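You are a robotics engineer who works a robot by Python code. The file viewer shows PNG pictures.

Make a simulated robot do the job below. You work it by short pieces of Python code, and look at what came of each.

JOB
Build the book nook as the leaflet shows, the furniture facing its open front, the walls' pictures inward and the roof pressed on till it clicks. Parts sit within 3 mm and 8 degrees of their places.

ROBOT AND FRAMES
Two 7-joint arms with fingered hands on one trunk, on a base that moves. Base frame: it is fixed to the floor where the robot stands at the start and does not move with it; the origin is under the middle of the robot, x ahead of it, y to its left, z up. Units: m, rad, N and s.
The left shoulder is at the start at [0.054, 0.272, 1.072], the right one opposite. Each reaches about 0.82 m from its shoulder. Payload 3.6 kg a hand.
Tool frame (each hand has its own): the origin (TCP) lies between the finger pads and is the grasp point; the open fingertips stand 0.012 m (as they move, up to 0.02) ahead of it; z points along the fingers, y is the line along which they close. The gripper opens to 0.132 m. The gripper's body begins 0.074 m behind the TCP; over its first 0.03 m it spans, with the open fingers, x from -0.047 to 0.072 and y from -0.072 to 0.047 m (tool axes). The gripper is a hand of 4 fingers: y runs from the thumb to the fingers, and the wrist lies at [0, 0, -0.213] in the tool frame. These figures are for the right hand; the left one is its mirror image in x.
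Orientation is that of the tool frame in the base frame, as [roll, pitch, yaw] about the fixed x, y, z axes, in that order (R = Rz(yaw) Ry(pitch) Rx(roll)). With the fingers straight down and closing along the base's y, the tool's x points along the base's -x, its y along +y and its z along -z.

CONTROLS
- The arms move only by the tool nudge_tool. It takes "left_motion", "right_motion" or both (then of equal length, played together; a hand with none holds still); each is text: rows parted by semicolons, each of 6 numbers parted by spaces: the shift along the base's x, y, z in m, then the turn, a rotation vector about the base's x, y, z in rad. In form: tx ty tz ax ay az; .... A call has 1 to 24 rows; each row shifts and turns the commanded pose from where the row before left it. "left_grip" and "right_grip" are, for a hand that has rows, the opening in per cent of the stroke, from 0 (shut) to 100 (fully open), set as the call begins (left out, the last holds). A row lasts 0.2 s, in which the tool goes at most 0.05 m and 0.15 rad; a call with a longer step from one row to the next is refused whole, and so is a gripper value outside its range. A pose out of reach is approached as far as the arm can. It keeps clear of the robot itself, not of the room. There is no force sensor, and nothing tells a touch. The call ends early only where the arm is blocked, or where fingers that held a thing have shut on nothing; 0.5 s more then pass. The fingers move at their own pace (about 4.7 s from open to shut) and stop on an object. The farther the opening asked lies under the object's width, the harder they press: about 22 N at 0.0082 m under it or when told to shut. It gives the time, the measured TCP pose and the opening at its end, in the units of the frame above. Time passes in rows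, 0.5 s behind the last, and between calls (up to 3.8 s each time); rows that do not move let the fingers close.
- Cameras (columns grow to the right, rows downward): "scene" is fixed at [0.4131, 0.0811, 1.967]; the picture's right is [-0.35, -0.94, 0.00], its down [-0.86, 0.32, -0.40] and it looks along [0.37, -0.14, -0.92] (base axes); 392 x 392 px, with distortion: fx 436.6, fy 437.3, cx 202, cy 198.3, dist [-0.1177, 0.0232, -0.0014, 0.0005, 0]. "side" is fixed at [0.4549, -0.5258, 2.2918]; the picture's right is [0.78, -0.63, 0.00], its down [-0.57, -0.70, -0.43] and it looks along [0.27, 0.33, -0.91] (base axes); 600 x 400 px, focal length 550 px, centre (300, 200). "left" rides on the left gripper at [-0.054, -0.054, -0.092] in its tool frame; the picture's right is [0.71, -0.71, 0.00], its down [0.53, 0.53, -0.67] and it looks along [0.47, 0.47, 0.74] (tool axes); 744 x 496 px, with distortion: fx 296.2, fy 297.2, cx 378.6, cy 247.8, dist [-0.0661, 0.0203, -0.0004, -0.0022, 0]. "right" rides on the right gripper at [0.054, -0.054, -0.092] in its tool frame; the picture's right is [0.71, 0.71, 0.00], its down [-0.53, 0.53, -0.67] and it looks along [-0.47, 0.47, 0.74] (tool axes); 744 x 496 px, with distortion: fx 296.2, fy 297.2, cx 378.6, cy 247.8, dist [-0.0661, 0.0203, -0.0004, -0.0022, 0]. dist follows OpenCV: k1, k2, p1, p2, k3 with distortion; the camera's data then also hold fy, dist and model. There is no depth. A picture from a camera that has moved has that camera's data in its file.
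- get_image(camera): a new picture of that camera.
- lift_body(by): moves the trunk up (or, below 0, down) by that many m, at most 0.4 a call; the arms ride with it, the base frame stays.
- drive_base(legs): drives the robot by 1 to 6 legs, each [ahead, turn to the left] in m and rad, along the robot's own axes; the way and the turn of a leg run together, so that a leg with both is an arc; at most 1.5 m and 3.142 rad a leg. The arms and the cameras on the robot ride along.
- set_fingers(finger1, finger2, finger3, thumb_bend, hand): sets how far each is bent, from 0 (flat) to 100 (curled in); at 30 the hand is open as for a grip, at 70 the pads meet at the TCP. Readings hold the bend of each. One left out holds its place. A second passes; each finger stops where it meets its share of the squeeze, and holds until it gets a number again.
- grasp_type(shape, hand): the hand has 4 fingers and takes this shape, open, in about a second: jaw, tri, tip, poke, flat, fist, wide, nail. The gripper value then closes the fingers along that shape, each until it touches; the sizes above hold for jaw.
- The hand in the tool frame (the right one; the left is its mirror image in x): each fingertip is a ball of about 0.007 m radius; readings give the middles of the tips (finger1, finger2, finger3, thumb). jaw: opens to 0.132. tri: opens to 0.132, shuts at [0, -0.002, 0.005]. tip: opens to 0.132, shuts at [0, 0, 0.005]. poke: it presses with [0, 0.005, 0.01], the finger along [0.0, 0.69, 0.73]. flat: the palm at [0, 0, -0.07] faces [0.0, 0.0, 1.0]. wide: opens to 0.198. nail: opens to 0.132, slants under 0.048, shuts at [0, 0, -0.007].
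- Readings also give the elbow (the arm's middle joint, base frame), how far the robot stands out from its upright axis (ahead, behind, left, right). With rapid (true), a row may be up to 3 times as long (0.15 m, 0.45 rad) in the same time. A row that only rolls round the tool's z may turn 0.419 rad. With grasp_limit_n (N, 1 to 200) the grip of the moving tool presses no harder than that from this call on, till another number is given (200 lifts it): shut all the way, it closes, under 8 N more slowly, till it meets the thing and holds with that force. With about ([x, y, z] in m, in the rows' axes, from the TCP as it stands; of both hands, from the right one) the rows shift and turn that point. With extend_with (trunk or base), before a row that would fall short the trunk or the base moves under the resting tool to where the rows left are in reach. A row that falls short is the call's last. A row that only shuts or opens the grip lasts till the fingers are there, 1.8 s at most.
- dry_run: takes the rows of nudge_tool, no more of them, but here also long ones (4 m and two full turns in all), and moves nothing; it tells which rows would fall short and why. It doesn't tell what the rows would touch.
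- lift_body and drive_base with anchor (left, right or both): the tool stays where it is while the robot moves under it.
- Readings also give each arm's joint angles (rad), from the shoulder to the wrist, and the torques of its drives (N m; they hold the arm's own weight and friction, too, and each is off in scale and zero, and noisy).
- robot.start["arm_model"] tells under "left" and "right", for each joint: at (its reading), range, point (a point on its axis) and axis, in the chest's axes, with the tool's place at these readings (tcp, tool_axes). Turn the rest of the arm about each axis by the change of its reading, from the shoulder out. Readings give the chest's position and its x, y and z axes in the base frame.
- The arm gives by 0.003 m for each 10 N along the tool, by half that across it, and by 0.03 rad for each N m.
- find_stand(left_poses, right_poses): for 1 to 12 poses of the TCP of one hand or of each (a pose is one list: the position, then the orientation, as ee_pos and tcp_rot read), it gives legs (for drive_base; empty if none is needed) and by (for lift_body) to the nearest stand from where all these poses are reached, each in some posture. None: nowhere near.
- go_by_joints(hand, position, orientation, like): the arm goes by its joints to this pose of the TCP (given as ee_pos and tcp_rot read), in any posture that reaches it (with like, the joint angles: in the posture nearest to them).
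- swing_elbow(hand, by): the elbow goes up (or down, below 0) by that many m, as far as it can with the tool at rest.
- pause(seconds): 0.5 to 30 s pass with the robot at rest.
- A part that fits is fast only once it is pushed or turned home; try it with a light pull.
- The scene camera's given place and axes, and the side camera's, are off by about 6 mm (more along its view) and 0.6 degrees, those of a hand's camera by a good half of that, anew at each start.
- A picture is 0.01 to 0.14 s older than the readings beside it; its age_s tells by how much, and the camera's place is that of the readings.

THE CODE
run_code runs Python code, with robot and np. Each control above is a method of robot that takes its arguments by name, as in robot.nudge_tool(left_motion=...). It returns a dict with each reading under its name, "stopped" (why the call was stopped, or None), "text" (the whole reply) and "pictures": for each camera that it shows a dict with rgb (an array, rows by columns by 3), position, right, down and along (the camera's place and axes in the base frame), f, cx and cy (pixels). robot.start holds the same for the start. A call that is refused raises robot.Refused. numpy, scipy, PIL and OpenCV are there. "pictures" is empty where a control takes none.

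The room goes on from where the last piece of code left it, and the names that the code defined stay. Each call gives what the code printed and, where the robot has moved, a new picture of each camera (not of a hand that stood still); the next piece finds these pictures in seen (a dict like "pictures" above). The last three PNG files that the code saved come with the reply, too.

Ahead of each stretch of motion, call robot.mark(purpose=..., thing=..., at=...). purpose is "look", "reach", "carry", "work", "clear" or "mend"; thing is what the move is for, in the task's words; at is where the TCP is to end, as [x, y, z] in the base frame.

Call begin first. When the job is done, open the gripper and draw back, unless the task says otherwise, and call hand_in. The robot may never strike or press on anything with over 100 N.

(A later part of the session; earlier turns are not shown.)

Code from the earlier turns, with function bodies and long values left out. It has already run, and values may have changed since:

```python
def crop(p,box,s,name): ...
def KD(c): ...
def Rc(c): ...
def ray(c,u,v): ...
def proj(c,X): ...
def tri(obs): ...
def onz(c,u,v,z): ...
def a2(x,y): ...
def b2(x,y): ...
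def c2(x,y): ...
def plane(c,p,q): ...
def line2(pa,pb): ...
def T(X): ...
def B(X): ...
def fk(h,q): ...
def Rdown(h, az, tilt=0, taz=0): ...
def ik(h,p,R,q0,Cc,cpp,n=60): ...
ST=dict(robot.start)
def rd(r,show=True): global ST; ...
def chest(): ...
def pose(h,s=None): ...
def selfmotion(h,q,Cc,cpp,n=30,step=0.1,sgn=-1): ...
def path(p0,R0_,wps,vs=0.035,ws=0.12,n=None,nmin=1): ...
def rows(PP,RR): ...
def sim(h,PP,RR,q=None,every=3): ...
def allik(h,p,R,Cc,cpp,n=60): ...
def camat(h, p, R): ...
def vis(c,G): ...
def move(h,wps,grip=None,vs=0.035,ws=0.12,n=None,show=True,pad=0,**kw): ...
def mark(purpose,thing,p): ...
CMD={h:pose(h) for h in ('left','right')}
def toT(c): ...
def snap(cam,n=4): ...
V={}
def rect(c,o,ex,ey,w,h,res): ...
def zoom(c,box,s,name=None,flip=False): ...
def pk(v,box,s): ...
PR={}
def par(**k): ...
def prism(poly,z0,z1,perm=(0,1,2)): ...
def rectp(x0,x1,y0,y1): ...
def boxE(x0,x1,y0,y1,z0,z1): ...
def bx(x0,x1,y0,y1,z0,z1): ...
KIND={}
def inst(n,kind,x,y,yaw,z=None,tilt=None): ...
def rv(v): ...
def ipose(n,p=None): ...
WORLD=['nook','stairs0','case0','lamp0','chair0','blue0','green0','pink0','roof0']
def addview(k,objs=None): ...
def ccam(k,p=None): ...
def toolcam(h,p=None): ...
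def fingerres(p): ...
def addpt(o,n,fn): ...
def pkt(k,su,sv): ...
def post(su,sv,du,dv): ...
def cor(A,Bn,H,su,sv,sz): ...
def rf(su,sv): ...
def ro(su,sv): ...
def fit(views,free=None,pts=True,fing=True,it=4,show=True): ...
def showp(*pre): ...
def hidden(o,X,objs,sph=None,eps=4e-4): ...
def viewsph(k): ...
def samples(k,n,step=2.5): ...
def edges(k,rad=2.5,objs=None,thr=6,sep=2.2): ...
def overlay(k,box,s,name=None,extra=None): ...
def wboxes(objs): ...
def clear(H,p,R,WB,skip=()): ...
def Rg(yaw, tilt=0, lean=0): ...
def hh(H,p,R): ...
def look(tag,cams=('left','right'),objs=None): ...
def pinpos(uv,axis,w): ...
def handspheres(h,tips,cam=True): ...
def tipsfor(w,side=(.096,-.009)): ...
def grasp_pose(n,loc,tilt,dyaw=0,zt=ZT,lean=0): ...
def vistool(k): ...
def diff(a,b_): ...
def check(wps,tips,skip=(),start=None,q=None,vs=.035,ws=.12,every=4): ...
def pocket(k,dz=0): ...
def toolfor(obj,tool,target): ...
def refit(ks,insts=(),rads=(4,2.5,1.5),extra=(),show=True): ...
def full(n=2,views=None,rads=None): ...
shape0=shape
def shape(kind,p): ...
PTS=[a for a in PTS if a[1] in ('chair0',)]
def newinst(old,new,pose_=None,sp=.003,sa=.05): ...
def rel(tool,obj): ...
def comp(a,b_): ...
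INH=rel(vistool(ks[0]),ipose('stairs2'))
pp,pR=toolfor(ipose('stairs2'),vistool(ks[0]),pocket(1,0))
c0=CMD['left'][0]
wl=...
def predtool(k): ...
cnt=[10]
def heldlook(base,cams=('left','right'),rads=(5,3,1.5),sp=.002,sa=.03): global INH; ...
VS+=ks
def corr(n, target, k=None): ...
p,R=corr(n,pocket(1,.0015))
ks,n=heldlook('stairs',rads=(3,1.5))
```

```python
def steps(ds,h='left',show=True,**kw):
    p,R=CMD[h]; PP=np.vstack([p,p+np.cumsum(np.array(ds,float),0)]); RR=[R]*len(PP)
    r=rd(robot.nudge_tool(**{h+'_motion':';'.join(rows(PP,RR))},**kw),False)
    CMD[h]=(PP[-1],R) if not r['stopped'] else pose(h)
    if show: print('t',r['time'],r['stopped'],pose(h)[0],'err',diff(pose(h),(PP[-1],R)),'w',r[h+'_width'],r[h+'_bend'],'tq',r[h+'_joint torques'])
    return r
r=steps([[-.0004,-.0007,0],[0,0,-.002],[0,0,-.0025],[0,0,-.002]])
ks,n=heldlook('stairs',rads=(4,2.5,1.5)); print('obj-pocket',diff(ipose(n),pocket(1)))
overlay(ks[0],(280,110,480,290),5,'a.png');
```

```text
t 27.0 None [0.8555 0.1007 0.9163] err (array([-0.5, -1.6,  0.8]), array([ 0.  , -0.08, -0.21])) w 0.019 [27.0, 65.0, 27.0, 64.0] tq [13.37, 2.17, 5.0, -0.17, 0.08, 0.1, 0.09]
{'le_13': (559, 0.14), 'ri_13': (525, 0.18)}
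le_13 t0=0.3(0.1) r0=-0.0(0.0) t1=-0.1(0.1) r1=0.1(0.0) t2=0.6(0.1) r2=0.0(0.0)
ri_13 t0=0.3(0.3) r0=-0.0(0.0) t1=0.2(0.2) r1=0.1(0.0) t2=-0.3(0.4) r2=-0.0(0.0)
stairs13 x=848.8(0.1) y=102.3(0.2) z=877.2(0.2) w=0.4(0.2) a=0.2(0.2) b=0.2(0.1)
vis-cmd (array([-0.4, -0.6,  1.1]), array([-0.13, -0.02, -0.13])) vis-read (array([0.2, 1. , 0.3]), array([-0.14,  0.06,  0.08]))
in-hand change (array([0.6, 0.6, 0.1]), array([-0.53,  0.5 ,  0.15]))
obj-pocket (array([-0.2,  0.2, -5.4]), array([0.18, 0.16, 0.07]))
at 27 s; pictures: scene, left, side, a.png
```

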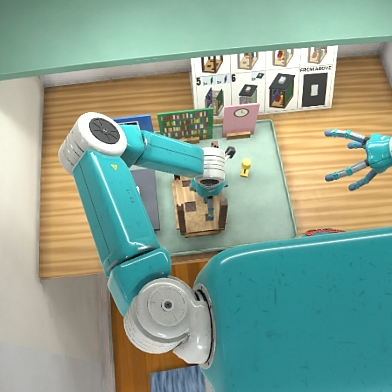

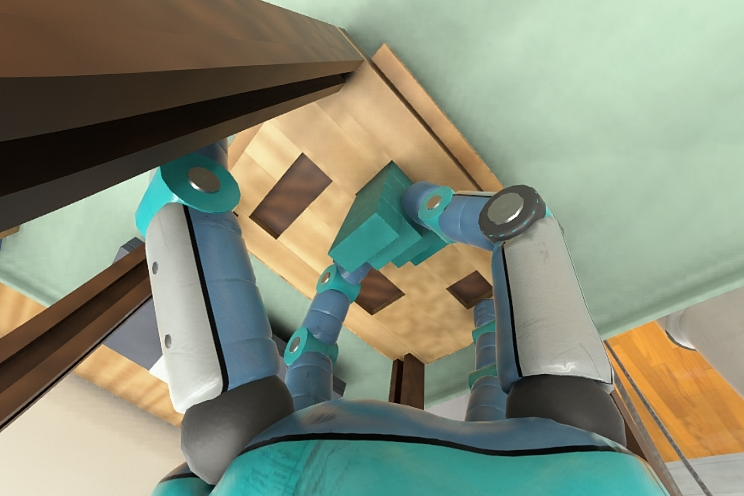

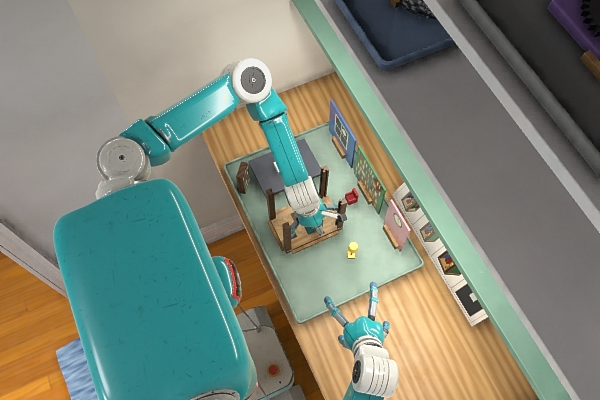

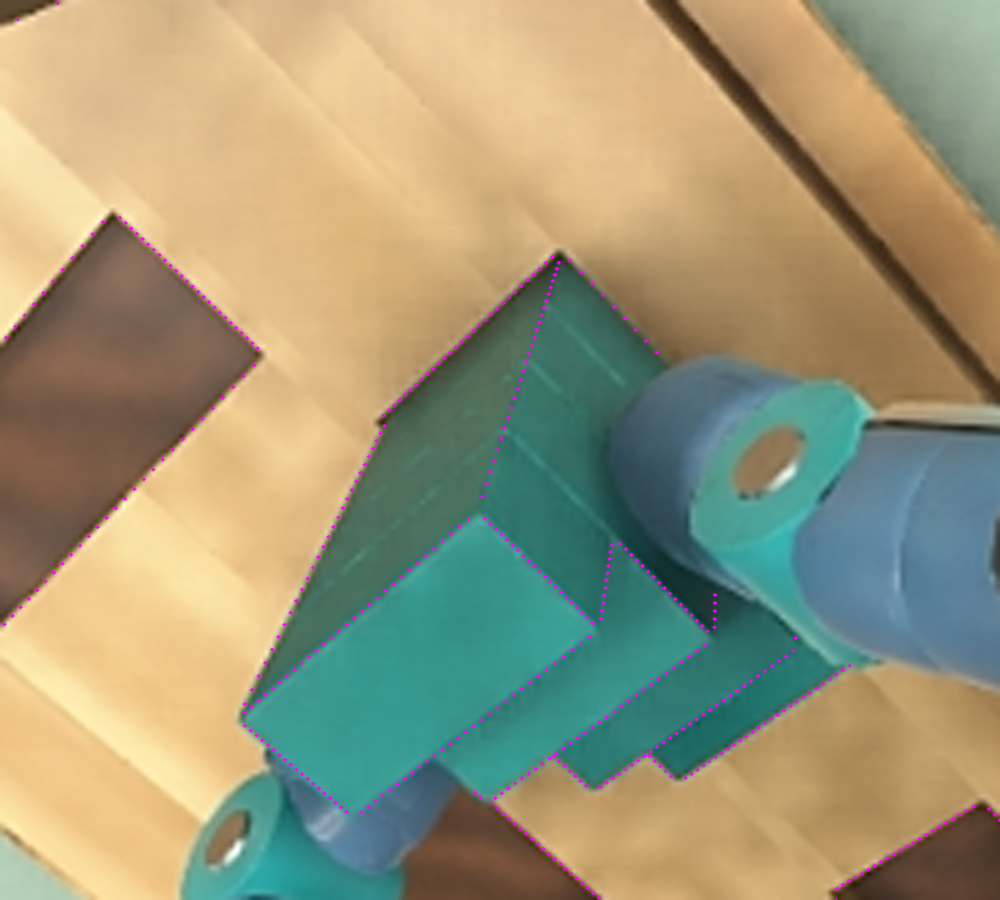

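```python
SIDE=(.076,.004)
for hz in (.085,.078):
  for tl in (12,16,20,24):
    gp,gR=grasp_pose('case0',[0,0,hz],tl); pp,pR=toolfor(ipose('case0'),(gp,gR),pocket(0,-.005))
    print(hz,tl,clear(handspheres('left',tipsfor(.062)),pp,pR,wboxes(WORLD))[:2],clear(handspheres('left',tipsfor(.046,SIDE)),pp,pR,wboxes(WORLD))[:2])
gp,gR=grasp_pose('case0',[0,0,.082],18); pp,pR=toolfor(ipose('case0'),(gp,gR),pocket(0,0))
c0,R0_=CMD['left']
wl=[(c0+[0,.001,.04],R0_),(c0+[-.005,.02,.175],R0_),([.79,.22,1.11],Rg(70,15)),(gp+[0.003,-.005,.11],Rg(135,18)),(gp+[0,0,.035],gR)]
q=check(wl,tipsfor(.04))
q=check([(gp,gR),(gp+[0,0,.10],gR),([.79,.23,1.115],Rg(70,18)),(pp+[-.03,.005,.14],pR),(pp+[-.008,0,.08],pR),(pp+[0,0,.008],pR)],tipsfor(.046,SIDE),skip=('case0',),start=wl[-1],q=q)
```

```text
0.085 12 [(0.0036, 4, 'nook'), (0.0292, 3, 'stairs13')] [(0.0036, 4, 'nook'), (0.0292, 3, 'stairs13')]
0.085 16 [(0.007, 4, 'nook'), (0.0292, 3, 'stairs13')] [(0.0069, 1, 'nook'), (0.0292, 3, 'stairs13')]
0.085 20 [(0.0071, 1, 'nook'), (0.0292, 3, 'stairs13')] [(0.0069, 1, 'nook'), (0.0292, 3, 'stairs13')]
0.085 24 [(0.0071, 1, 'nook'), (0.0292, 3, 'stairs13')] [(0.0069, 1, 'nook'), (0.0292, 3, 'stairs13')]
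0.078 12 [(-0.0004, 4, 'nook'), (0.0239, 3, 'stairs13')] [(-0.0004, 4, 'nook'), (0.0239, 3, 'stairs13')]
0.078 16 [(0.0037, 4, 'nook'), (0.0239, 3, 'stairs13')] [(0.0037, 4, 'nook'), (0.0239, 3, 'stairs13')]
0.078 20 [(0.0071, 1, 'nook'), (0.0239, 3, 'stairs13')] [(0.0069, 1, 'nook'), (0.0239, 3, 'stairs13')]
0.078 24 [(0.0071, 1, 'nook'), (0.0239, 3, 'stairs13')] [(0.0069, 1, 'nook'), (0.0239, 3, 'stairs13')]
  clear [(0.0067, 0, 0.0, 'nook'), (0.008, 3, 0.02, 'stairs13'), (0.0111, 1, 1.0, 'case0'), (0.0315, 2, 0.0, 'tray'), (0.0525, 0, 0.0, 'chair0')]
  elbow max [0.775 0.456 1.463] min [0.656 0.317 1.317] end [0.683 0.448 1.395] q [ 1.62  1.23 -2.17  2.14 -1.57  1.08  2.02] qmax [ 1.92  1.33 -1.89  2.3  -1.46  1.29  2.02] qmin [ 1.48  0.67 -2.17  1.83 -2.03  0.85 -0.07] ikerr 0.0002
  clear [(0.0069, 1, 1.0, 'nook'), (0.0285, 2, 0.03, 'roof0'), (0.0375, 3, 1.0, 'stairs13'), (0.055, 2, 0.03, 'tray'), (0.0593, 0, 0.98, 'green0')]
  elbow max [0.758 0.46  1.467] min [0.652 0.352 1.369] end [0.758 0.352 1.369] q [ 1.61  0.83 -2.02  1.94 -2.06  0.86  0.1 ] qmax [ 1.94  1.35 -1.94  2.31 -1.45  1.31  2.04] qmin [ 1.55  0.83 -2.18  1.94 -2.06  0.86 -0.01] ikerr 0.0002
at 27 s; pictures: none, as the robot has not moved
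```

```python
print(onz(ccam('si_start'),196,124,.863),onz(ccam('sc_start'),40,277,.863))
gp,gR=grasp_pose('case0',[0,0,.084],18)
wl=[(c0+[0,.001,.04],R0_),(c0+[-.005,.02,.175],R0_),([.80,.21,1.11],Rg(70,15)),(gp+[0.006,-.008,.11],Rg(135,18)),(gp+[0,0,.03],gR)]
mark('clear','stairs',c0)
r=steps([[0,0,0]],left_grip=29)
mark('reach','bookcase',gp)
r=move('left',wl,grip=52,ws=.14,vs=.04)
ks=look('20'); refit(ks,['case0',n]); print(ST['stands out'],'stairs-pocket',diff(ipose(n),pocket(1)))
overlay(ks[0],(200,0,600,330),3.5,'a.png');
```

```text
[0.6741 0.5674 0.863 ] [0.6775 0.564  0.863 ]
t 28.3 None [0.855  0.1008 0.916 ] err (array([-1. , -1.5,  0.5]), array([ 0.  , -0.02, -0.21])) w 0.0361 [7.0, 59.0, 7.0, 59.0] tq [13.42, 2.16, 4.91, 0.0, 0.02, 0.04, 0.1]
t 34.4 stopped None
  left [0.7304 0.3065 0.9864] y [-0.614 -0.79  -0.002] z [-0.245  0.192 -0.95 ] w 0.0679 [6.0, 49.0, 6.0, 50.0] el [0.684 0.445 1.398] q [1.637, 1.216, -2.19, 2.14, -1.566, 1.07, 2.018]
  right [ 0.8048 -0.1992  1.1012] y [-0.692  0.634  0.345] z [ 0.253  0.661 -0.706] w 0.1321 [30.0, 30.0, 30.0, 30.0] el [ 0.58  -0.456  1.045] q [0.309, 0.428, -0.126, 2.314, -2.044, 1.702, 1.759]
  err mm [ 1.2 -1.2  0.3] deg [ 0.13  0.03 -0.11]
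{'le_20': (364, 0.27), 'ri_20': (635, 0.17)}
le_20 t0=0.1(0.2) r0=-0.2(0.0) t1=2.8(0.2) r1=0.1(0.0) t2=0.8(0.1) r2=-0.1(0.0)
ri_20 t0=0.4(0.3) r0=-0.0(0.0) t1=0.2(0.2) r1=0.1(0.0) t2=-0.3(0.4) r2=-0.0(0.0)
case0 x=727.6(0.1) y=309.3(0.1) w=141.4(0.1)
stairs13 x=848.5(0.6) y=101.5(1.7) z=877.6(0.9) w=0.1(1.2) a=0.4(1.0) b=0.2(0.7)
vis-cmd (array([ 0.7,  1. , -0.1]), array([ 0.04,  0.1 , -0.09])) vis-read (array([-0.5,  2.3, -0.4]), array([-0.09,  0.07,  0.02]))
[0.434, 0.26, 0.578, 0.468] stairs-pocket (array([-0.5, -0.5, -5. ]), array([ 0.37,  0.2 , -0.29]))
at 34 s; pictures: scene, left, side, a.png
```

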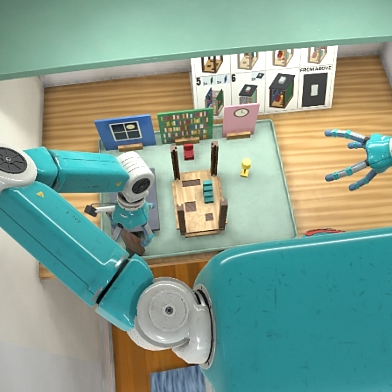

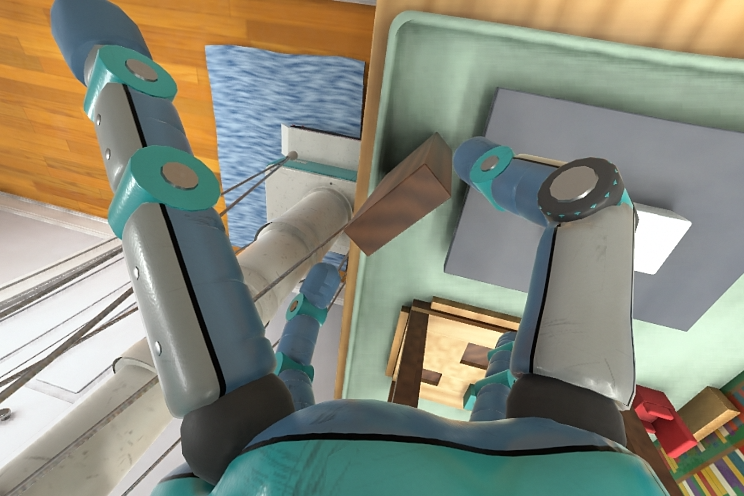

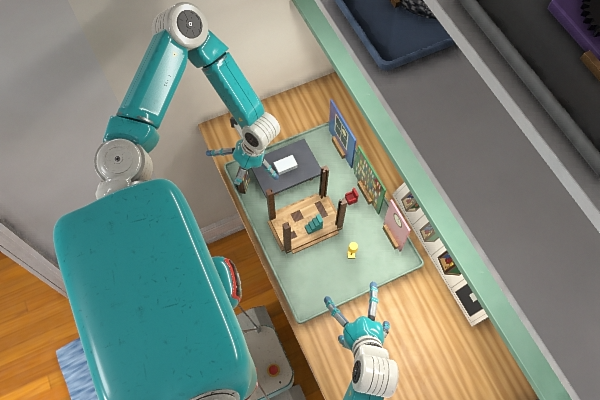

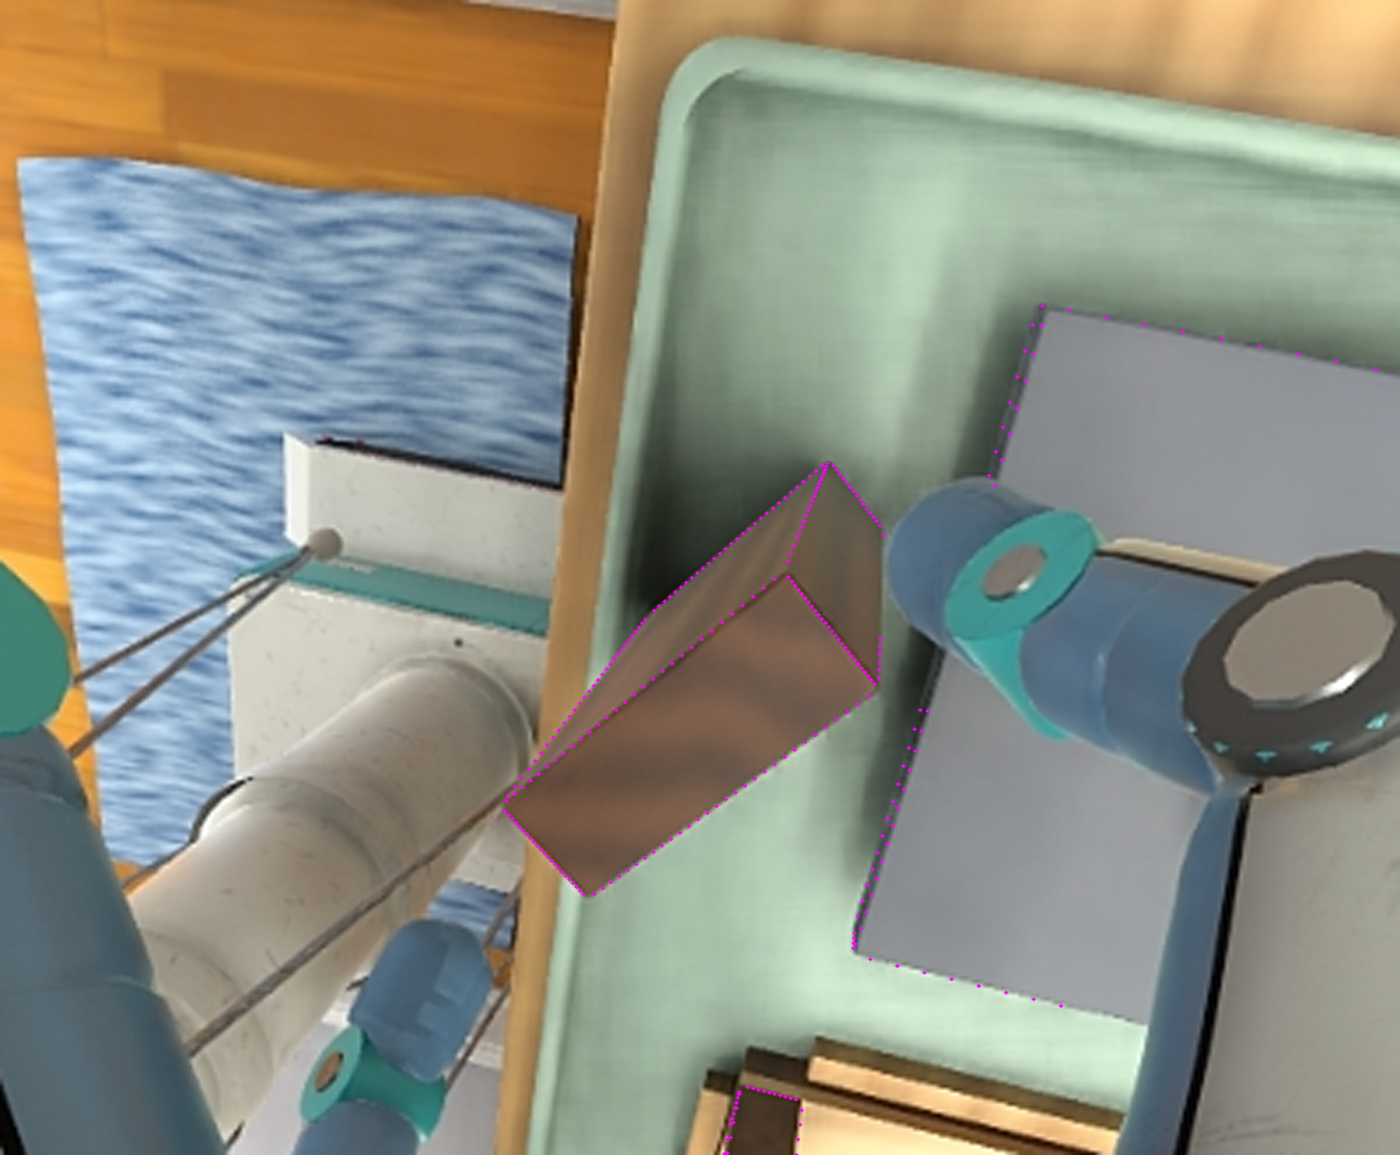

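```python
VS+=['le_20']; full(rads=(2,1.5)); showp('','left','nook','case0','roof0','chair0',*[k for k in VS if k[:2]=='le'])
gp,gR=grasp_pose('case0',[0,0,.084],18)
def togo(goal,k=None):
    vt=vistool(k or ks[0]); return CMD['left'][0]+goal[0]-vt[0],goal[1]@vt[1].T@CMD['left'][1]
print(diff(vistool('le_20'),(gp,gR)))
r=move('left',[togo((gp,gR))],vs=.015)
r=steps([[0,0,0]],left_grip=0,grasp_limit_n=9); print(ST['left_fingertips'])
INH=rel((gp,gR),ipose('case0'))
ks,n=heldlook('case')
```

```text
{'sc_start': (297, 0.25), 'si_start': (313, 0.25), 'ri_tilt': (688, 0.18), 'ri_1': (325, 0.21), 'le_1': (937, 0.14), 'le_2': (569, 0.13), 'ri_2': (636, 0.16), 'le_3': (374, 0.18), 'le_11': (616, 0.11), 'ri_11': (549, 0.19), 'le_20': (364, 0.19), 'fing': (28, 0.4)}
{'sc_start': (302, 0.25), 'si_start': (317, 0.25), 'ri_tilt': (684, 0.18), 'ri_1': (325, 0.21), 'le_1': (941, 0.14), 'le_2': (576, 0.12), 'ri_2': (631, 0.16), 'le_3': (378, 0.19), 'le_11': (614, 0.11), 'ri_11': (544, 0.17), 'le_20': (338, 0.15), 'fing': (28, 0.39)}
 ztray=867.2(0.6) hf=15.7(0.2) ht=175.0(0.4) a=77.8(0.1) b=50.9(0.1) pw=8.0(0.0) g=2.9(0.0) gd=4.8(0.2) go=0.0(0.0) k0u=55.9(0.1) k0v=13.9(0.1) k0a=9.4(0.0) k0b=25.4(0.1) k1u=12.1(0.1) k1v=-27.1(0.1) k1a=22.4(0.1) k1b=12.4(0.1) k2u=-14.0(0.1) k2v=23.9(0.1) k2a=14.3(0.1) k2b=14.4(0.1) k3u=-49.8(0.2) k3v=-22.0(0.2) k3a=10.5(0.1) k3b=10.3(0.2) sL=43.6(0.1) sW=23.7(0.1) sH=56.7(0.2) bT=17.9(0.1) bW=49.2(0.2) bH=99.1(0.3) lW=19.7(0.2) lD=19.3(0.1) lh=7.5(0.1) lH=73.7(0.2) lr=11.2(0.1) lS=21.1(0.3) cD=27.9(0.4) cW=25.6(0.5) cH=39.9(0.3) cb=6.6(0.3) ca=5.0(3.0) ch=28.4(0.4) cs=14.0(5.0) wW=146.5(0.4) wP=92.7(0.4) wH=157.4(0.5) wT=4.6(0.1) rA=89.8(0.2) rB=62.9(0.1) rT=12.0(0.2) oA=29.7(0.2) oB=17.8(0.1) oH=18.4(0.2) sB=5.1(0.2)
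left t0=-3.6(0.2) r0=-0.0(0.0) t1=0.2(0.3) r1=-0.1(0.1) t2=4.9(0.5) r2=-0.1(0.1)
nook x=836.7(0.3) y=128.4(0.4) w=0.4(0.1)
case0 x=728.0(0.5) y=307.8(0.5) w=141.5(0.2)
roof0 x=855.4(0.5) y=302.8(0.5) w=0.4(0.1) z=893.8(0.6)
chair0 x=986.1(0.5) y=140.2(0.5) w=-1.8(0.9)
le_1 t0=-0.9(0.4) r0=-0.0(0.1) t1=0.1(0.4) r1=-0.0(0.1) t2=-0.0(0.5) r2=-0.0(0.0)
le_2 t0=0.4(0.4) r0=-0.1(0.1) t1=-0.1(0.4) r1=-0.0(0.1) t2=-0.0(0.4) r2=0.1(0.0)
le_3 t0=0.1(0.4) r0=0.0(0.1) t1=-0.9(0.4) r1=-0.0(0.1) t2=0.6(0.4) r2=0.0(0.0)
le_11 t0=0.3(0.3) r0=-0.0(0.1) t1=-0.1(0.3) r1=0.0(0.0) t2=-0.9(0.4) r2=-0.1(0.0)
le_20 t0=0.3(0.5) r0=-0.1(0.1) t1=0.7(0.6) r1=0.0(0.1) t2=0.6(0.4) r2=0.0(0.1)
(array([ 0.8,  0.1, 29.3]), array([0.14, 0.07, 0.72]))
t 35.4 stopped None
  left [0.7278 0.3064 0.957 ] y [-0.62  -0.785 -0.002] z [-0.243  0.195 -0.95 ] w 0.0679 [6.0, 49.0, 6.0, 50.0] el [0.693 0.44  1.378] q [1.562, 1.164, -2.194, 2.096, -1.621, 1.025, 2.04]
  right [ 0.8048 -0.1991  1.1011] y [-0.692  0.634  0.345] z [ 0.253  0.661 -0.706] w 0.1321 [30.0, 30.0, 30.0, 30.0] el [ 0.58  -0.456  1.045] q [0.309, 0.428, -0.126, 2.314, -2.044, 1.702, 1.759]
  err mm [-0.6 -1.3  0.2] deg [0.36 0.11 0.14]
t 37.1 None [0.7279 0.3064 0.9568] err (array([-0.5, -1.2, -0. ]), array([0.36, 0.11, 0.14])) w 0.0451 [18.0, 56.0, 17.0, 57.0] tq [11.0, 1.49, 3.99, 0.08, 0.2, 0.27, 0.09]
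[[-0.0829, -0.0001, -0.0001], [0.0003, 0.0304, 0.0054], [0.0862, 0.0005, -0.0012], [0.0002, -0.0281, 0.0054]]
{'le_14': (440, 0.32), 'ri_14': (629, 0.19)}
le_14 t0=1.0(0.2) r0=0.1(0.0) t1=0.2(0.1) r1=0.1(0.0) t2=-0.4(0.1) r2=-0.1(0.0)
ri_14 t0=0.2(0.3) r0=0.0(0.0) t1=0.2(0.2) r1=0.1(0.0) t2=-0.4(0.4) r2=-0.0(0.0)
case14 x=727.3(0.1) y=307.6(0.1) z=868.8(0.2) w=141.6(0.1) a=0.8(0.1) b=-0.3(0.1)
vis-cmd (array([-0.1, -0.8, -0.5]), array([0.38, 0.17, 0.14])) vis-read (array([ 0.4,  0.4, -0.5]), array([ 0.02,  0.06, -0.  ]))
in-hand change (array([ 0.2,  0.2, -1.8]), array([ 0.71, -0.04, -0.15]))
at 37 s; pictures: scene, left, side
```

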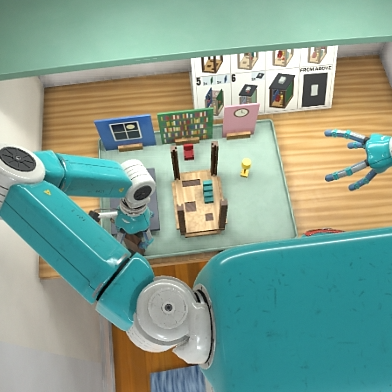

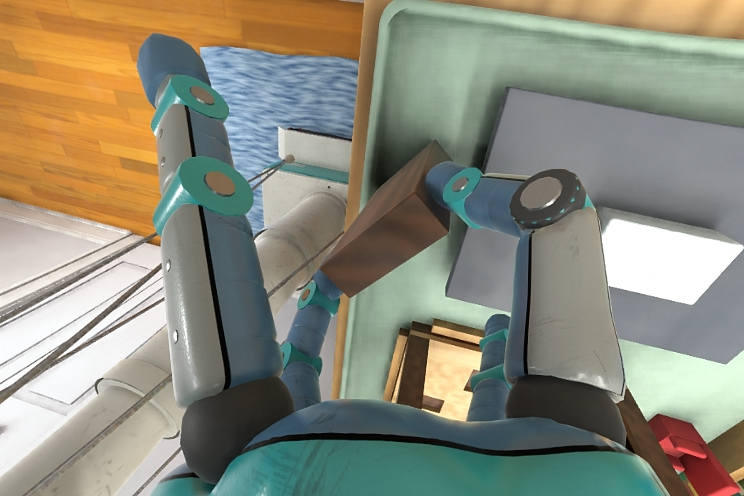

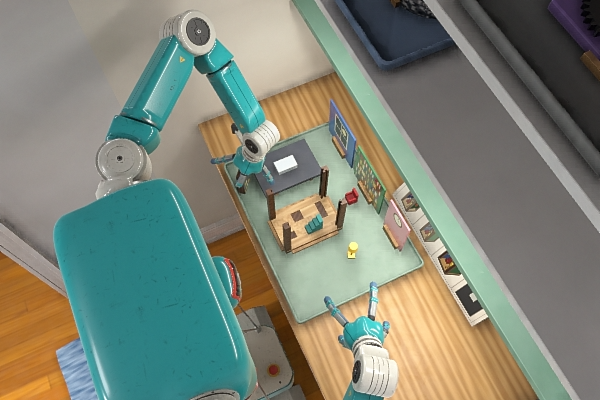

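```python
def heldsph(n,I=None):
    I=I or INH; E=shape(KIND[n],PR)[0]; X=np.vstack([a+(b_-a)*np.linspace(0,1,max(2,int(np.linalg.norm(b_-a)/.005)))[:,None] for a,b_ in E])
    return np.c_[X@I[1].T+I[0],np.zeros(len(X)),np.full(len(X),9)]
def checkheld(wps,n,start=None,I=None):
    PP,RR=path(*(start or CMD['left']),wps,.01,.05); H=heldsph(n,I);WB=wboxes(WORLD); c=[clear(H,p,R,WB,(n,'tray'))[0] for p,R in zip(PP,RR)]
    print('  held',[(round(a[0]*1e3),a[2]) for a in c[::2]]); return c
pp,pR=toolfor(ipose(n),vistool(ks[0]),pocket(0,0)); c0,R0_=CMD['left']
wl=[(c0+[.003,-.002,.05],R0_),([.80,.27,1.09],Rg(90,18)),([.84,.18,1.105],Rg(35,18)),(pp+[-.035,.002,.105],pR),(pp+[-.005,0,.04],pR),(pp+[.0005,.0005,.006],pR)]
q=check(wl,tipsfor(.045,SIDE),skip=(n,)); c=checkheld(wl,n)
```

```text
clear [(0.0056, 1, 1.0, 'nook'), (0.0289, 2, 0.0, 'roof0'), (0.037, 3, 1.0, 'stairs13'), (0.0555, 2, 0.0, 'tray'), (0.0578, 0, 1.0, 'green0')]
  elbow max [0.76  0.448 1.463] min [0.673 0.344 1.372] end [0.76  0.344 1.372] q [ 1.63  0.81 -2.04  1.92 -2.04  0.84  0.11] qmax [ 1.92  1.26 -1.98  2.21 -1.51  1.26  2.03] qmin [ 1.56  0.81 -2.19  1.92 -2.04  0.84  0.08] ikerr 0.0002
  held [(0, 'rim'), (8, 'rim'), (20, 'roof0'), (32, 'roof0'), (43, 'roof0'), (55, 'roof0'), (67, 'roof0'), (72, 'roof0'), (75, 'roof0'), (79, 'roof0'), (80, 'nook'), (78, 'nook'), (75, 'nook'), (71, 'nook'), (67, 'nook'), (62, 'nook'), (56, 'nook'), (52, 'nook'), (49, 'nook'), (48, 'nook'), (47, 'nook'), (45, 'nook'), (45, 'nook'), (48, 'nook'), (50, 'nook'), (50, 'nook'), (48, 'nook'), (43, 'nook'), (37, 'nook'), (28, 'nook'), (11, 'stairs13'), (9, 'stairs13'), (8, 'nook'), (6, 'nook')]
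at 37 s; pictures: none, as the robot has not moved
```

```python
mark('carry','bookcase',pp-[0,0,.005])
r=move('left',wl,vs=.028,ws=.13)
ks,n=heldlook('case'); print('obj-pocket',diff(ipose(n),pocket(0)))
overlay(ks[0],(220,60,540,340),4,'a.png');overlay(ks[1],(320,60,530,250),6,'b.png');
```

```text
t 43.3 stopped None
  left [0.8942 0.1401 0.9756] y [-0.01  1.    0.01] z [ 0.306  0.013 -0.952] w 0.0449 [20.0, 56.0, 19.0, 57.0] el [0.76  0.35  1.366] q [1.604, 0.819, -2.007, 1.922, -2.047, 0.871, 0.098]
  right [ 0.805  -0.1993  1.1011] y [-0.692  0.634  0.345] z [ 0.253  0.661 -0.706] w 0.1321 [30.0, 30.0, 30.0, 30.0] el [ 0.579 -0.454  1.048] q [0.307, 0.428, -0.126, 2.314, -2.046, 1.702, 1.758]
  err mm [ 2.1 -1.7 -0.9] deg [-0.14  0.14  0.1 ]
{'le_15': (899, 0.28), 'ri_15': (594, 0.18)}
le_15 t0=0.5(0.0) r0=0.1(0.0) t1=-0.0(0.0) r1=0.1(0.0) t2=-0.7(0.0) r2=-0.1(0.0)
ri_15 t0=-0.0(0.4) r0=0.0(0.0) t1=0.3(0.2) r1=0.0(0.0) t2=-0.5(0.4) r2=-0.1(0.0)
case15 x=893.3(0.1) y=140.9(0.1) z=886.2(0.2) w=0.5(0.1) a=-0.4(0.1) b=-0.1(0.1)
vis-cmd (array([ 0.6, -2.2, -2. ]), array([-0.09,  0.15,  0.13])) vis-read (array([-1.5, -0.5, -1.1]), array([0.05, 0.01, 0.03]))
in-hand change (array([0.3, 0.1, 0.7]), array([ 0.25, -0.2 , -0.12]))
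obj-pocket (array([ 0.8, -1.7,  3.2]), array([-0.37, -0.05,  0.17]))
at 43 s; pictures: scene, left, side, a.png, b.png
```

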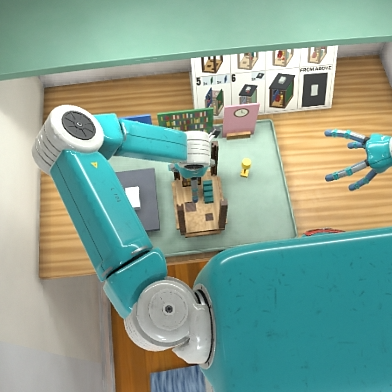

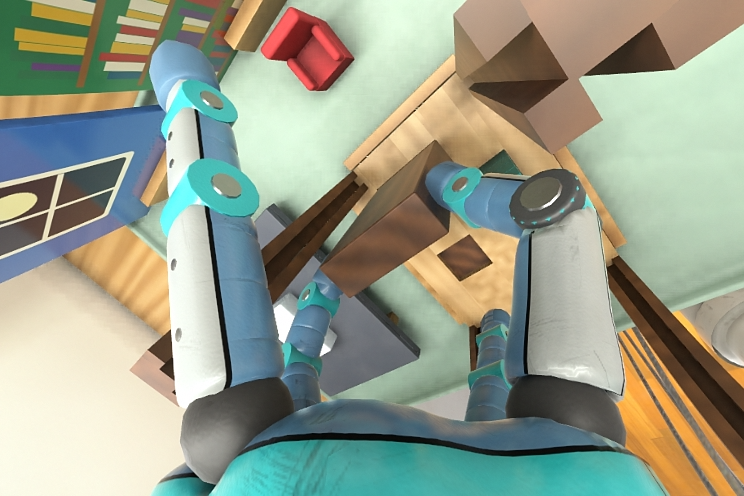

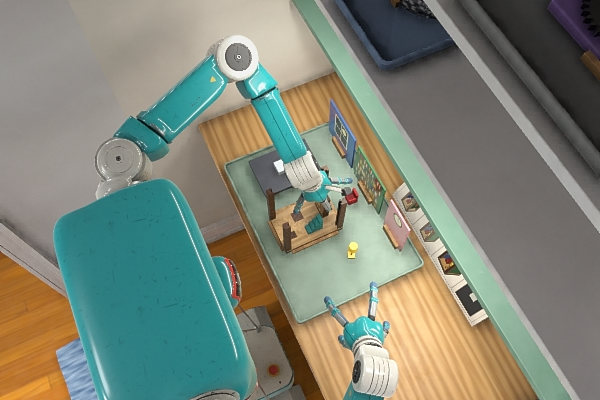

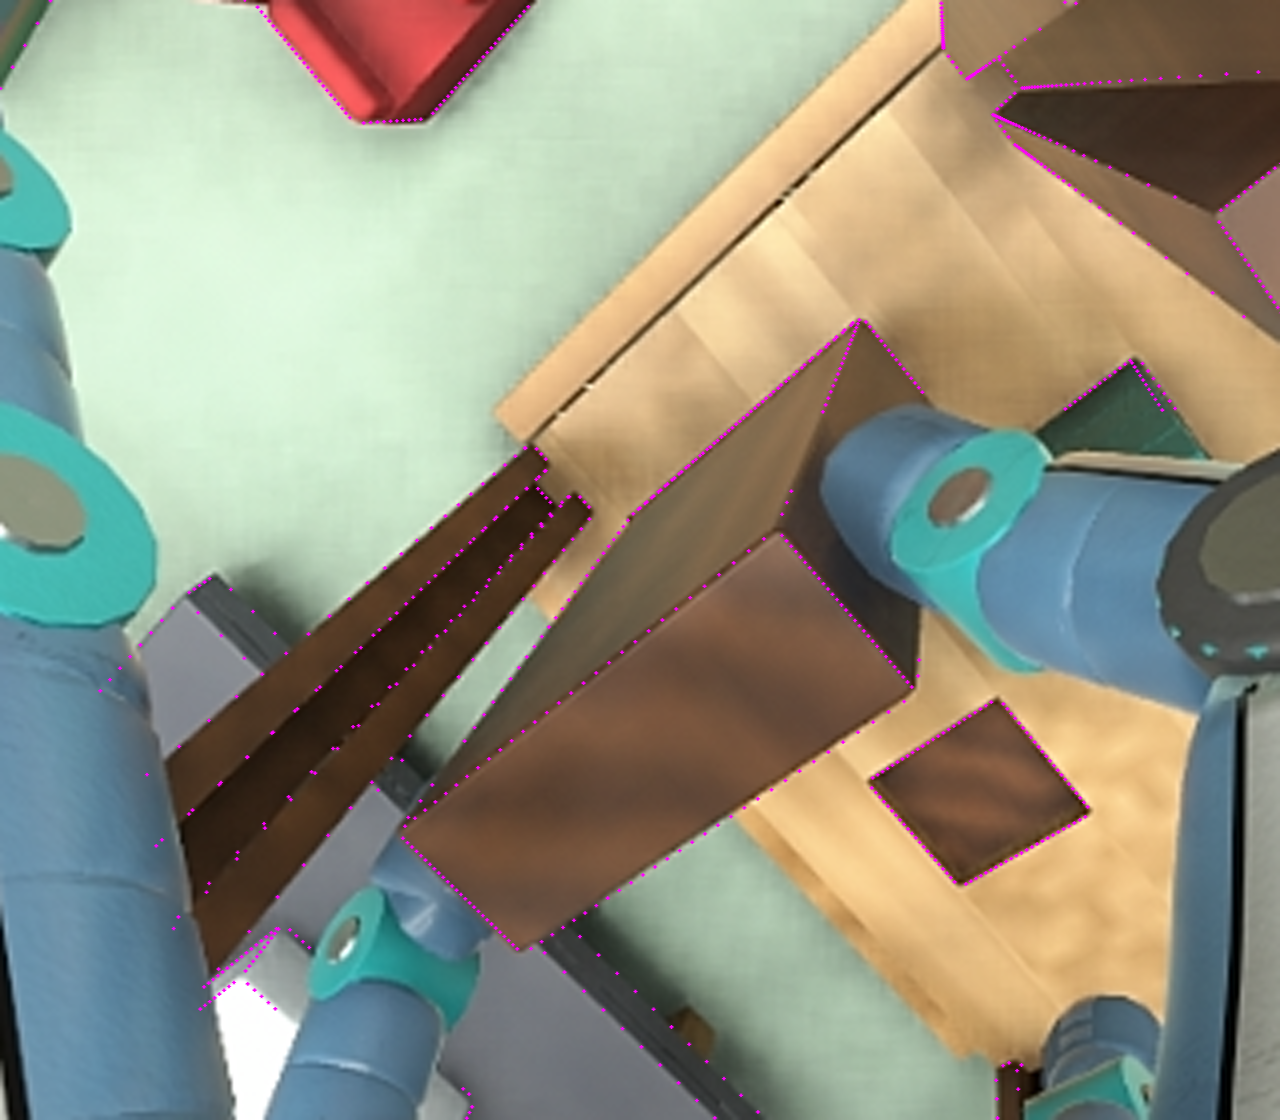

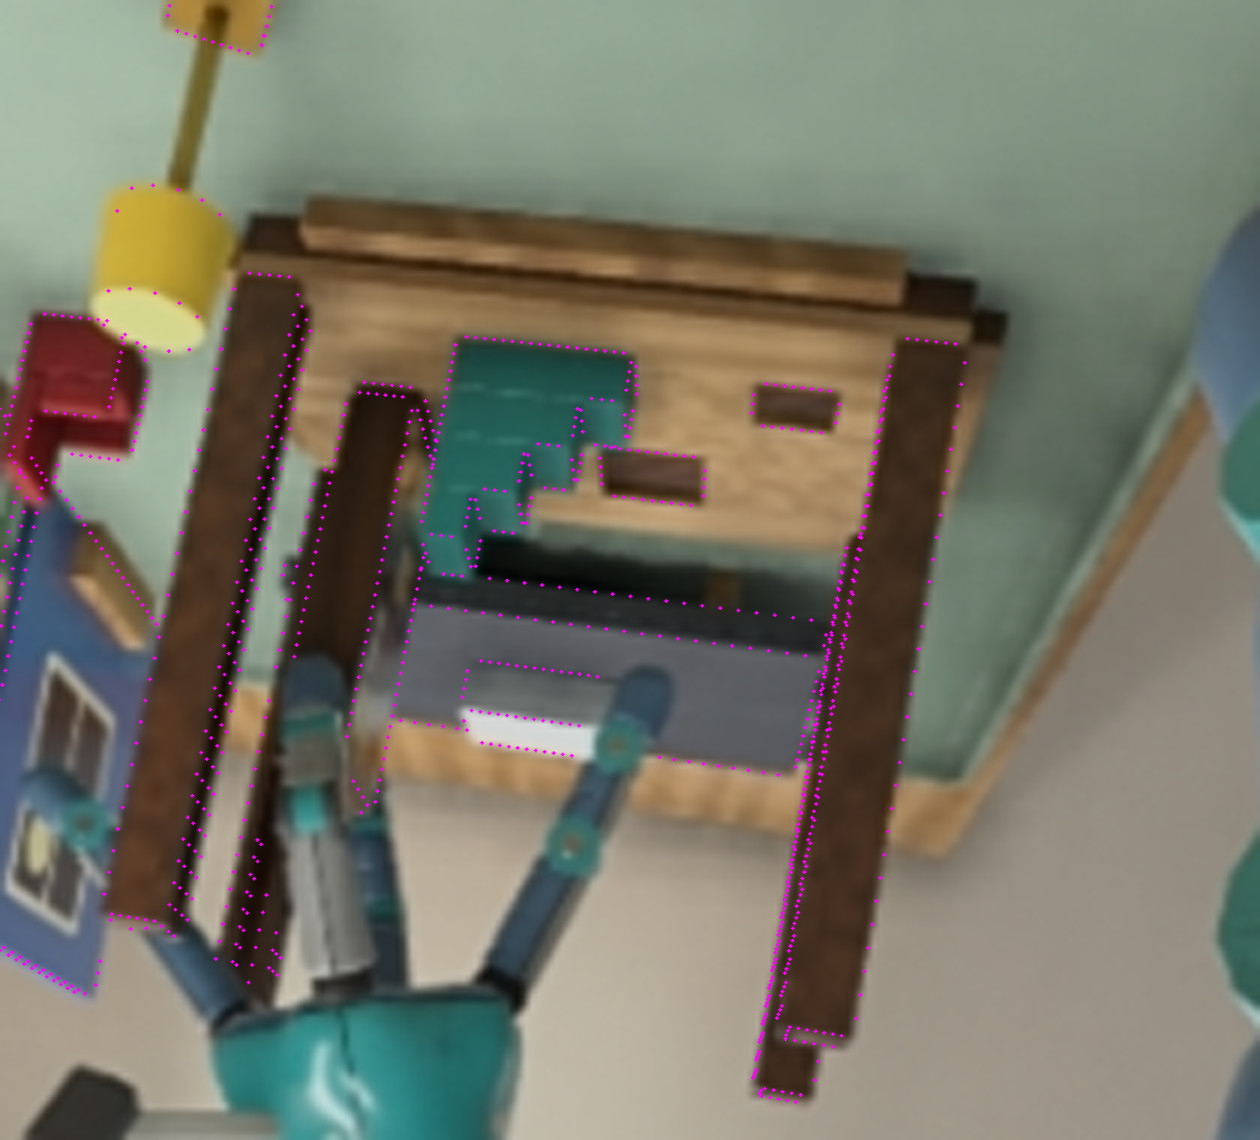

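```python
VS+=ks; PTS=[]; full(rads=(2.5,1.5)); showp('','left','nook','chair0',n)
d=diff(ipose(n),pocket(0,.0015));print(d); INH=rel(vistool(ks[0]),ipose(n))
r=steps([-d[0]*1e-3])
ks,n=heldlook('case',rads=(3,1.5)); print('obj-pocket',diff(ipose(n),pocket(0)))
```

```text
{'sc_start': (296, 0.24), 'si_start': (311, 0.28), 'ri_tilt': (687, 0.19), 'ri_1': (325, 0.24), 'le_1': (942, 0.15), 'le_2': (575, 0.13), 'ri_2': (654, 0.19), 'le_3': (377, 0.19), 'le_11': (615, 0.11), 'ri_11': (571, 0.23), 'le_20': (340, 0.19), 'le_15': (969, 0.2), 'ri_15': (628, 0.24), 'fing': (28, 0.42)}
{'sc_start': (295, 0.24), 'si_start': (308, 0.26), 'ri_tilt': (686, 0.18), 'ri_1': (326, 0.23), 'le_1': (942, 0.14), 'le_2': (576, 0.13), 'ri_2': (631, 0.15), 'le_3': (382, 0.19), 'le_11': (611, 0.12), 'ri_11': (544, 0.18), 'le_20': (342, 0.23), 'le_15': (988, 0.17), 'ri_15': (598, 0.19), 'fing': (28, 0.41)}
 ztray=867.4(0.6) hf=15.7(0.1) ht=174.8(0.3) a=77.7(0.1) b=50.9(0.1) pw=8.0(0.0) g=2.9(0.0) gd=4.5(0.0) go=0.0(0.0) k0u=55.9(0.1) k0v=13.8(0.1) k0a=9.4(0.0) k0b=25.4(0.1) k1u=12.1(0.1) k1v=-27.1(0.1) k1a=22.3(0.1) k1b=12.4(0.1) k2u=-13.9(0.1) k2v=23.9(0.1) k2a=14.4(0.1) k2b=14.4(0.1) k3u=-49.7(0.2) k3v=-21.9(0.2) k3a=10.4(0.1) k3b=10.3(0.2) sL=43.6(0.1) sW=23.7(0.1) sH=56.6(0.2) bT=17.7(0.1) bW=49.4(0.1) bH=99.0(0.3) lW=19.8(0.2) lD=19.4(0.1) lh=7.5(0.1) lH=73.8(0.2) lr=11.3(0.1) lS=21.2(0.3) cD=28.0(0.2) cW=26.2(0.1) cH=41.3(0.2) cb=6.2(0.1) ca=5.0(3.0) ch=28.4(0.3) cs=14.0(5.0) wW=146.4(0.3) wP=92.8(0.4) wH=157.1(0.4) wT=4.6(0.1) rA=89.9(0.2) rB=62.9(0.1) rT=11.8(0.2) oA=29.6(0.1) oB=17.8(0.1) oH=18.4(0.1) sB=5.0(0.2)
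left t0=-3.5(0.2) r0=-0.0(0.0) t1=0.1(0.3) r1=-0.2(0.1) t2=5.0(0.5) r2=-0.1(0.1)
nook x=836.7(0.3) y=128.4(0.3) w=0.4(0.1)
chair0 x=985.8(0.4) y=139.8(0.4) w=-1.2(0.3)
case15 x=893.4(0.3) y=140.9(0.4) z=886.3(0.6) w=0.5(0.1) a=-0.4(0.1) b=-0.1(0.1)
(array([ 0.9, -1.7,  1.7]), array([-0.42, -0.1 ,  0.12]))
t 43.7 None [0.8916 0.1421 0.974 ] err (array([ 0.3, -1.4, -0.8]), array([-0.14,  0.14,  0.1 ])) w 0.0449 [20.0, 56.0, 19.0, 57.0] tq [13.28, 2.6, 5.16, -0.62, -0.13, 0.0, 0.04]
{'le_16': (974, 0.19), 'ri_16': (609, 0.2)}
le_16 t0=-0.4(0.0) r0=0.0(0.0) t1=-0.0(0.0) r1=-0.0(0.0) t2=-0.4(0.0) r2=0.0(0.0)
ri_16 t0=-0.1(0.4) r0=-0.0(0.0) t1=0.3(0.2) r1=0.0(0.0) t2=-0.3(0.4) r2=-0.1(0.0)
case16 x=892.9(0.1) y=143.0(0.1) z=884.5(0.2) w=0.6(0.1) a=-0.6(0.1) b=-0.7(0.1)
vis-cmd (array([ 0.1, -1.7, -1.7]), array([-0.18,  0.16,  0.16])) vis-read (array([-0.2, -0.3, -0.9]), array([-0.04,  0.02,  0.05]))
in-hand change (array([-0.7, -0.2,  0.5]), array([ 0.1 , -0.57, -0.08]))
obj-pocket (array([0.4, 0.4, 1.4]), array([-0.55, -0.68,  0.16]))
at 44 s; pictures: scene, side
```

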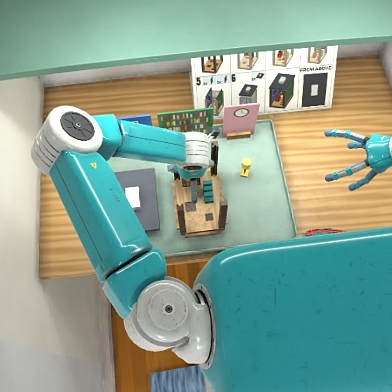

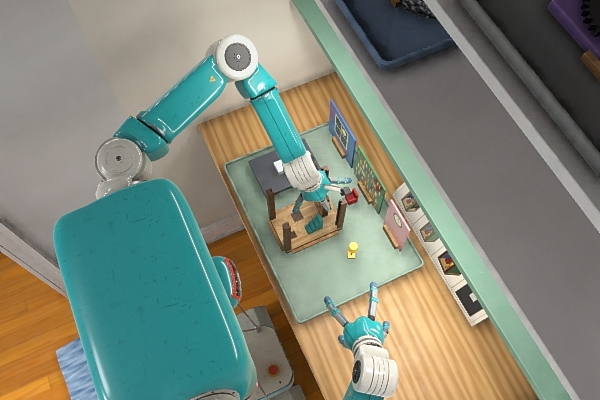

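```python
r=steps([[-.0003,-.0003,-.0003],[0,0,-.002],[0,0,-.0022],[0,0,-.002]])
ks,n=heldlook('case',rads=(4,2.5,1.5)); print('obj-pocket',diff(ipose(n),pocket(0)))
overlay(ks[0],(280,110,480,310),5,'a.png');overlay(ks[0],(200,0,400,130),6,'b.png');
```

```text
t 44.8 None [0.8902 0.1425 0.9703] err (array([-0.7, -0.7,  2. ]), array([-0.14, -0.09,  0.05])) w 0.0454 [20.0, 56.0, 19.0, 57.0] tq [11.58, 1.77, 4.03, -0.57, 0.14, 0.05, 0.16]
{'le_17': (930, 0.19), 'ri_17': (598, 0.18)}
le_17 t0=0.5(0.0) r0=-0.0(0.0) t1=-0.4(0.0) r1=0.1(0.0) t2=-0.9(0.0) r2=-0.0(0.0)
ri_17 t0=0.0(0.4) r0=-0.0(0.0) t1=0.2(0.2) r1=0.0(0.0) t2=-0.2(0.4) r2=-0.1(0.0)
case17 x=891.1(0.1) y=144.6(0.4) z=882.4(0.2) w=0.5(0.1) a=0.3(0.2) b=-0.1(0.1)
vis-cmd (array([-0.5, -1.2,  2. ]), array([-0.16, -0.02,  0.13])) vis-read (array([ 0.2, -0.5,  0. ]), array([-0.02,  0.07,  0.09]))
in-hand change (array([ 0.9,  1.4, -1. ]), array([-0.78,  0.71,  0.35]))
obj-pocket (array([-1.4,  2. , -0.6]), array([ 0.31, -0.14,  0.05]))
at 45 s; pictures: scene, side, a.png, b.png
```

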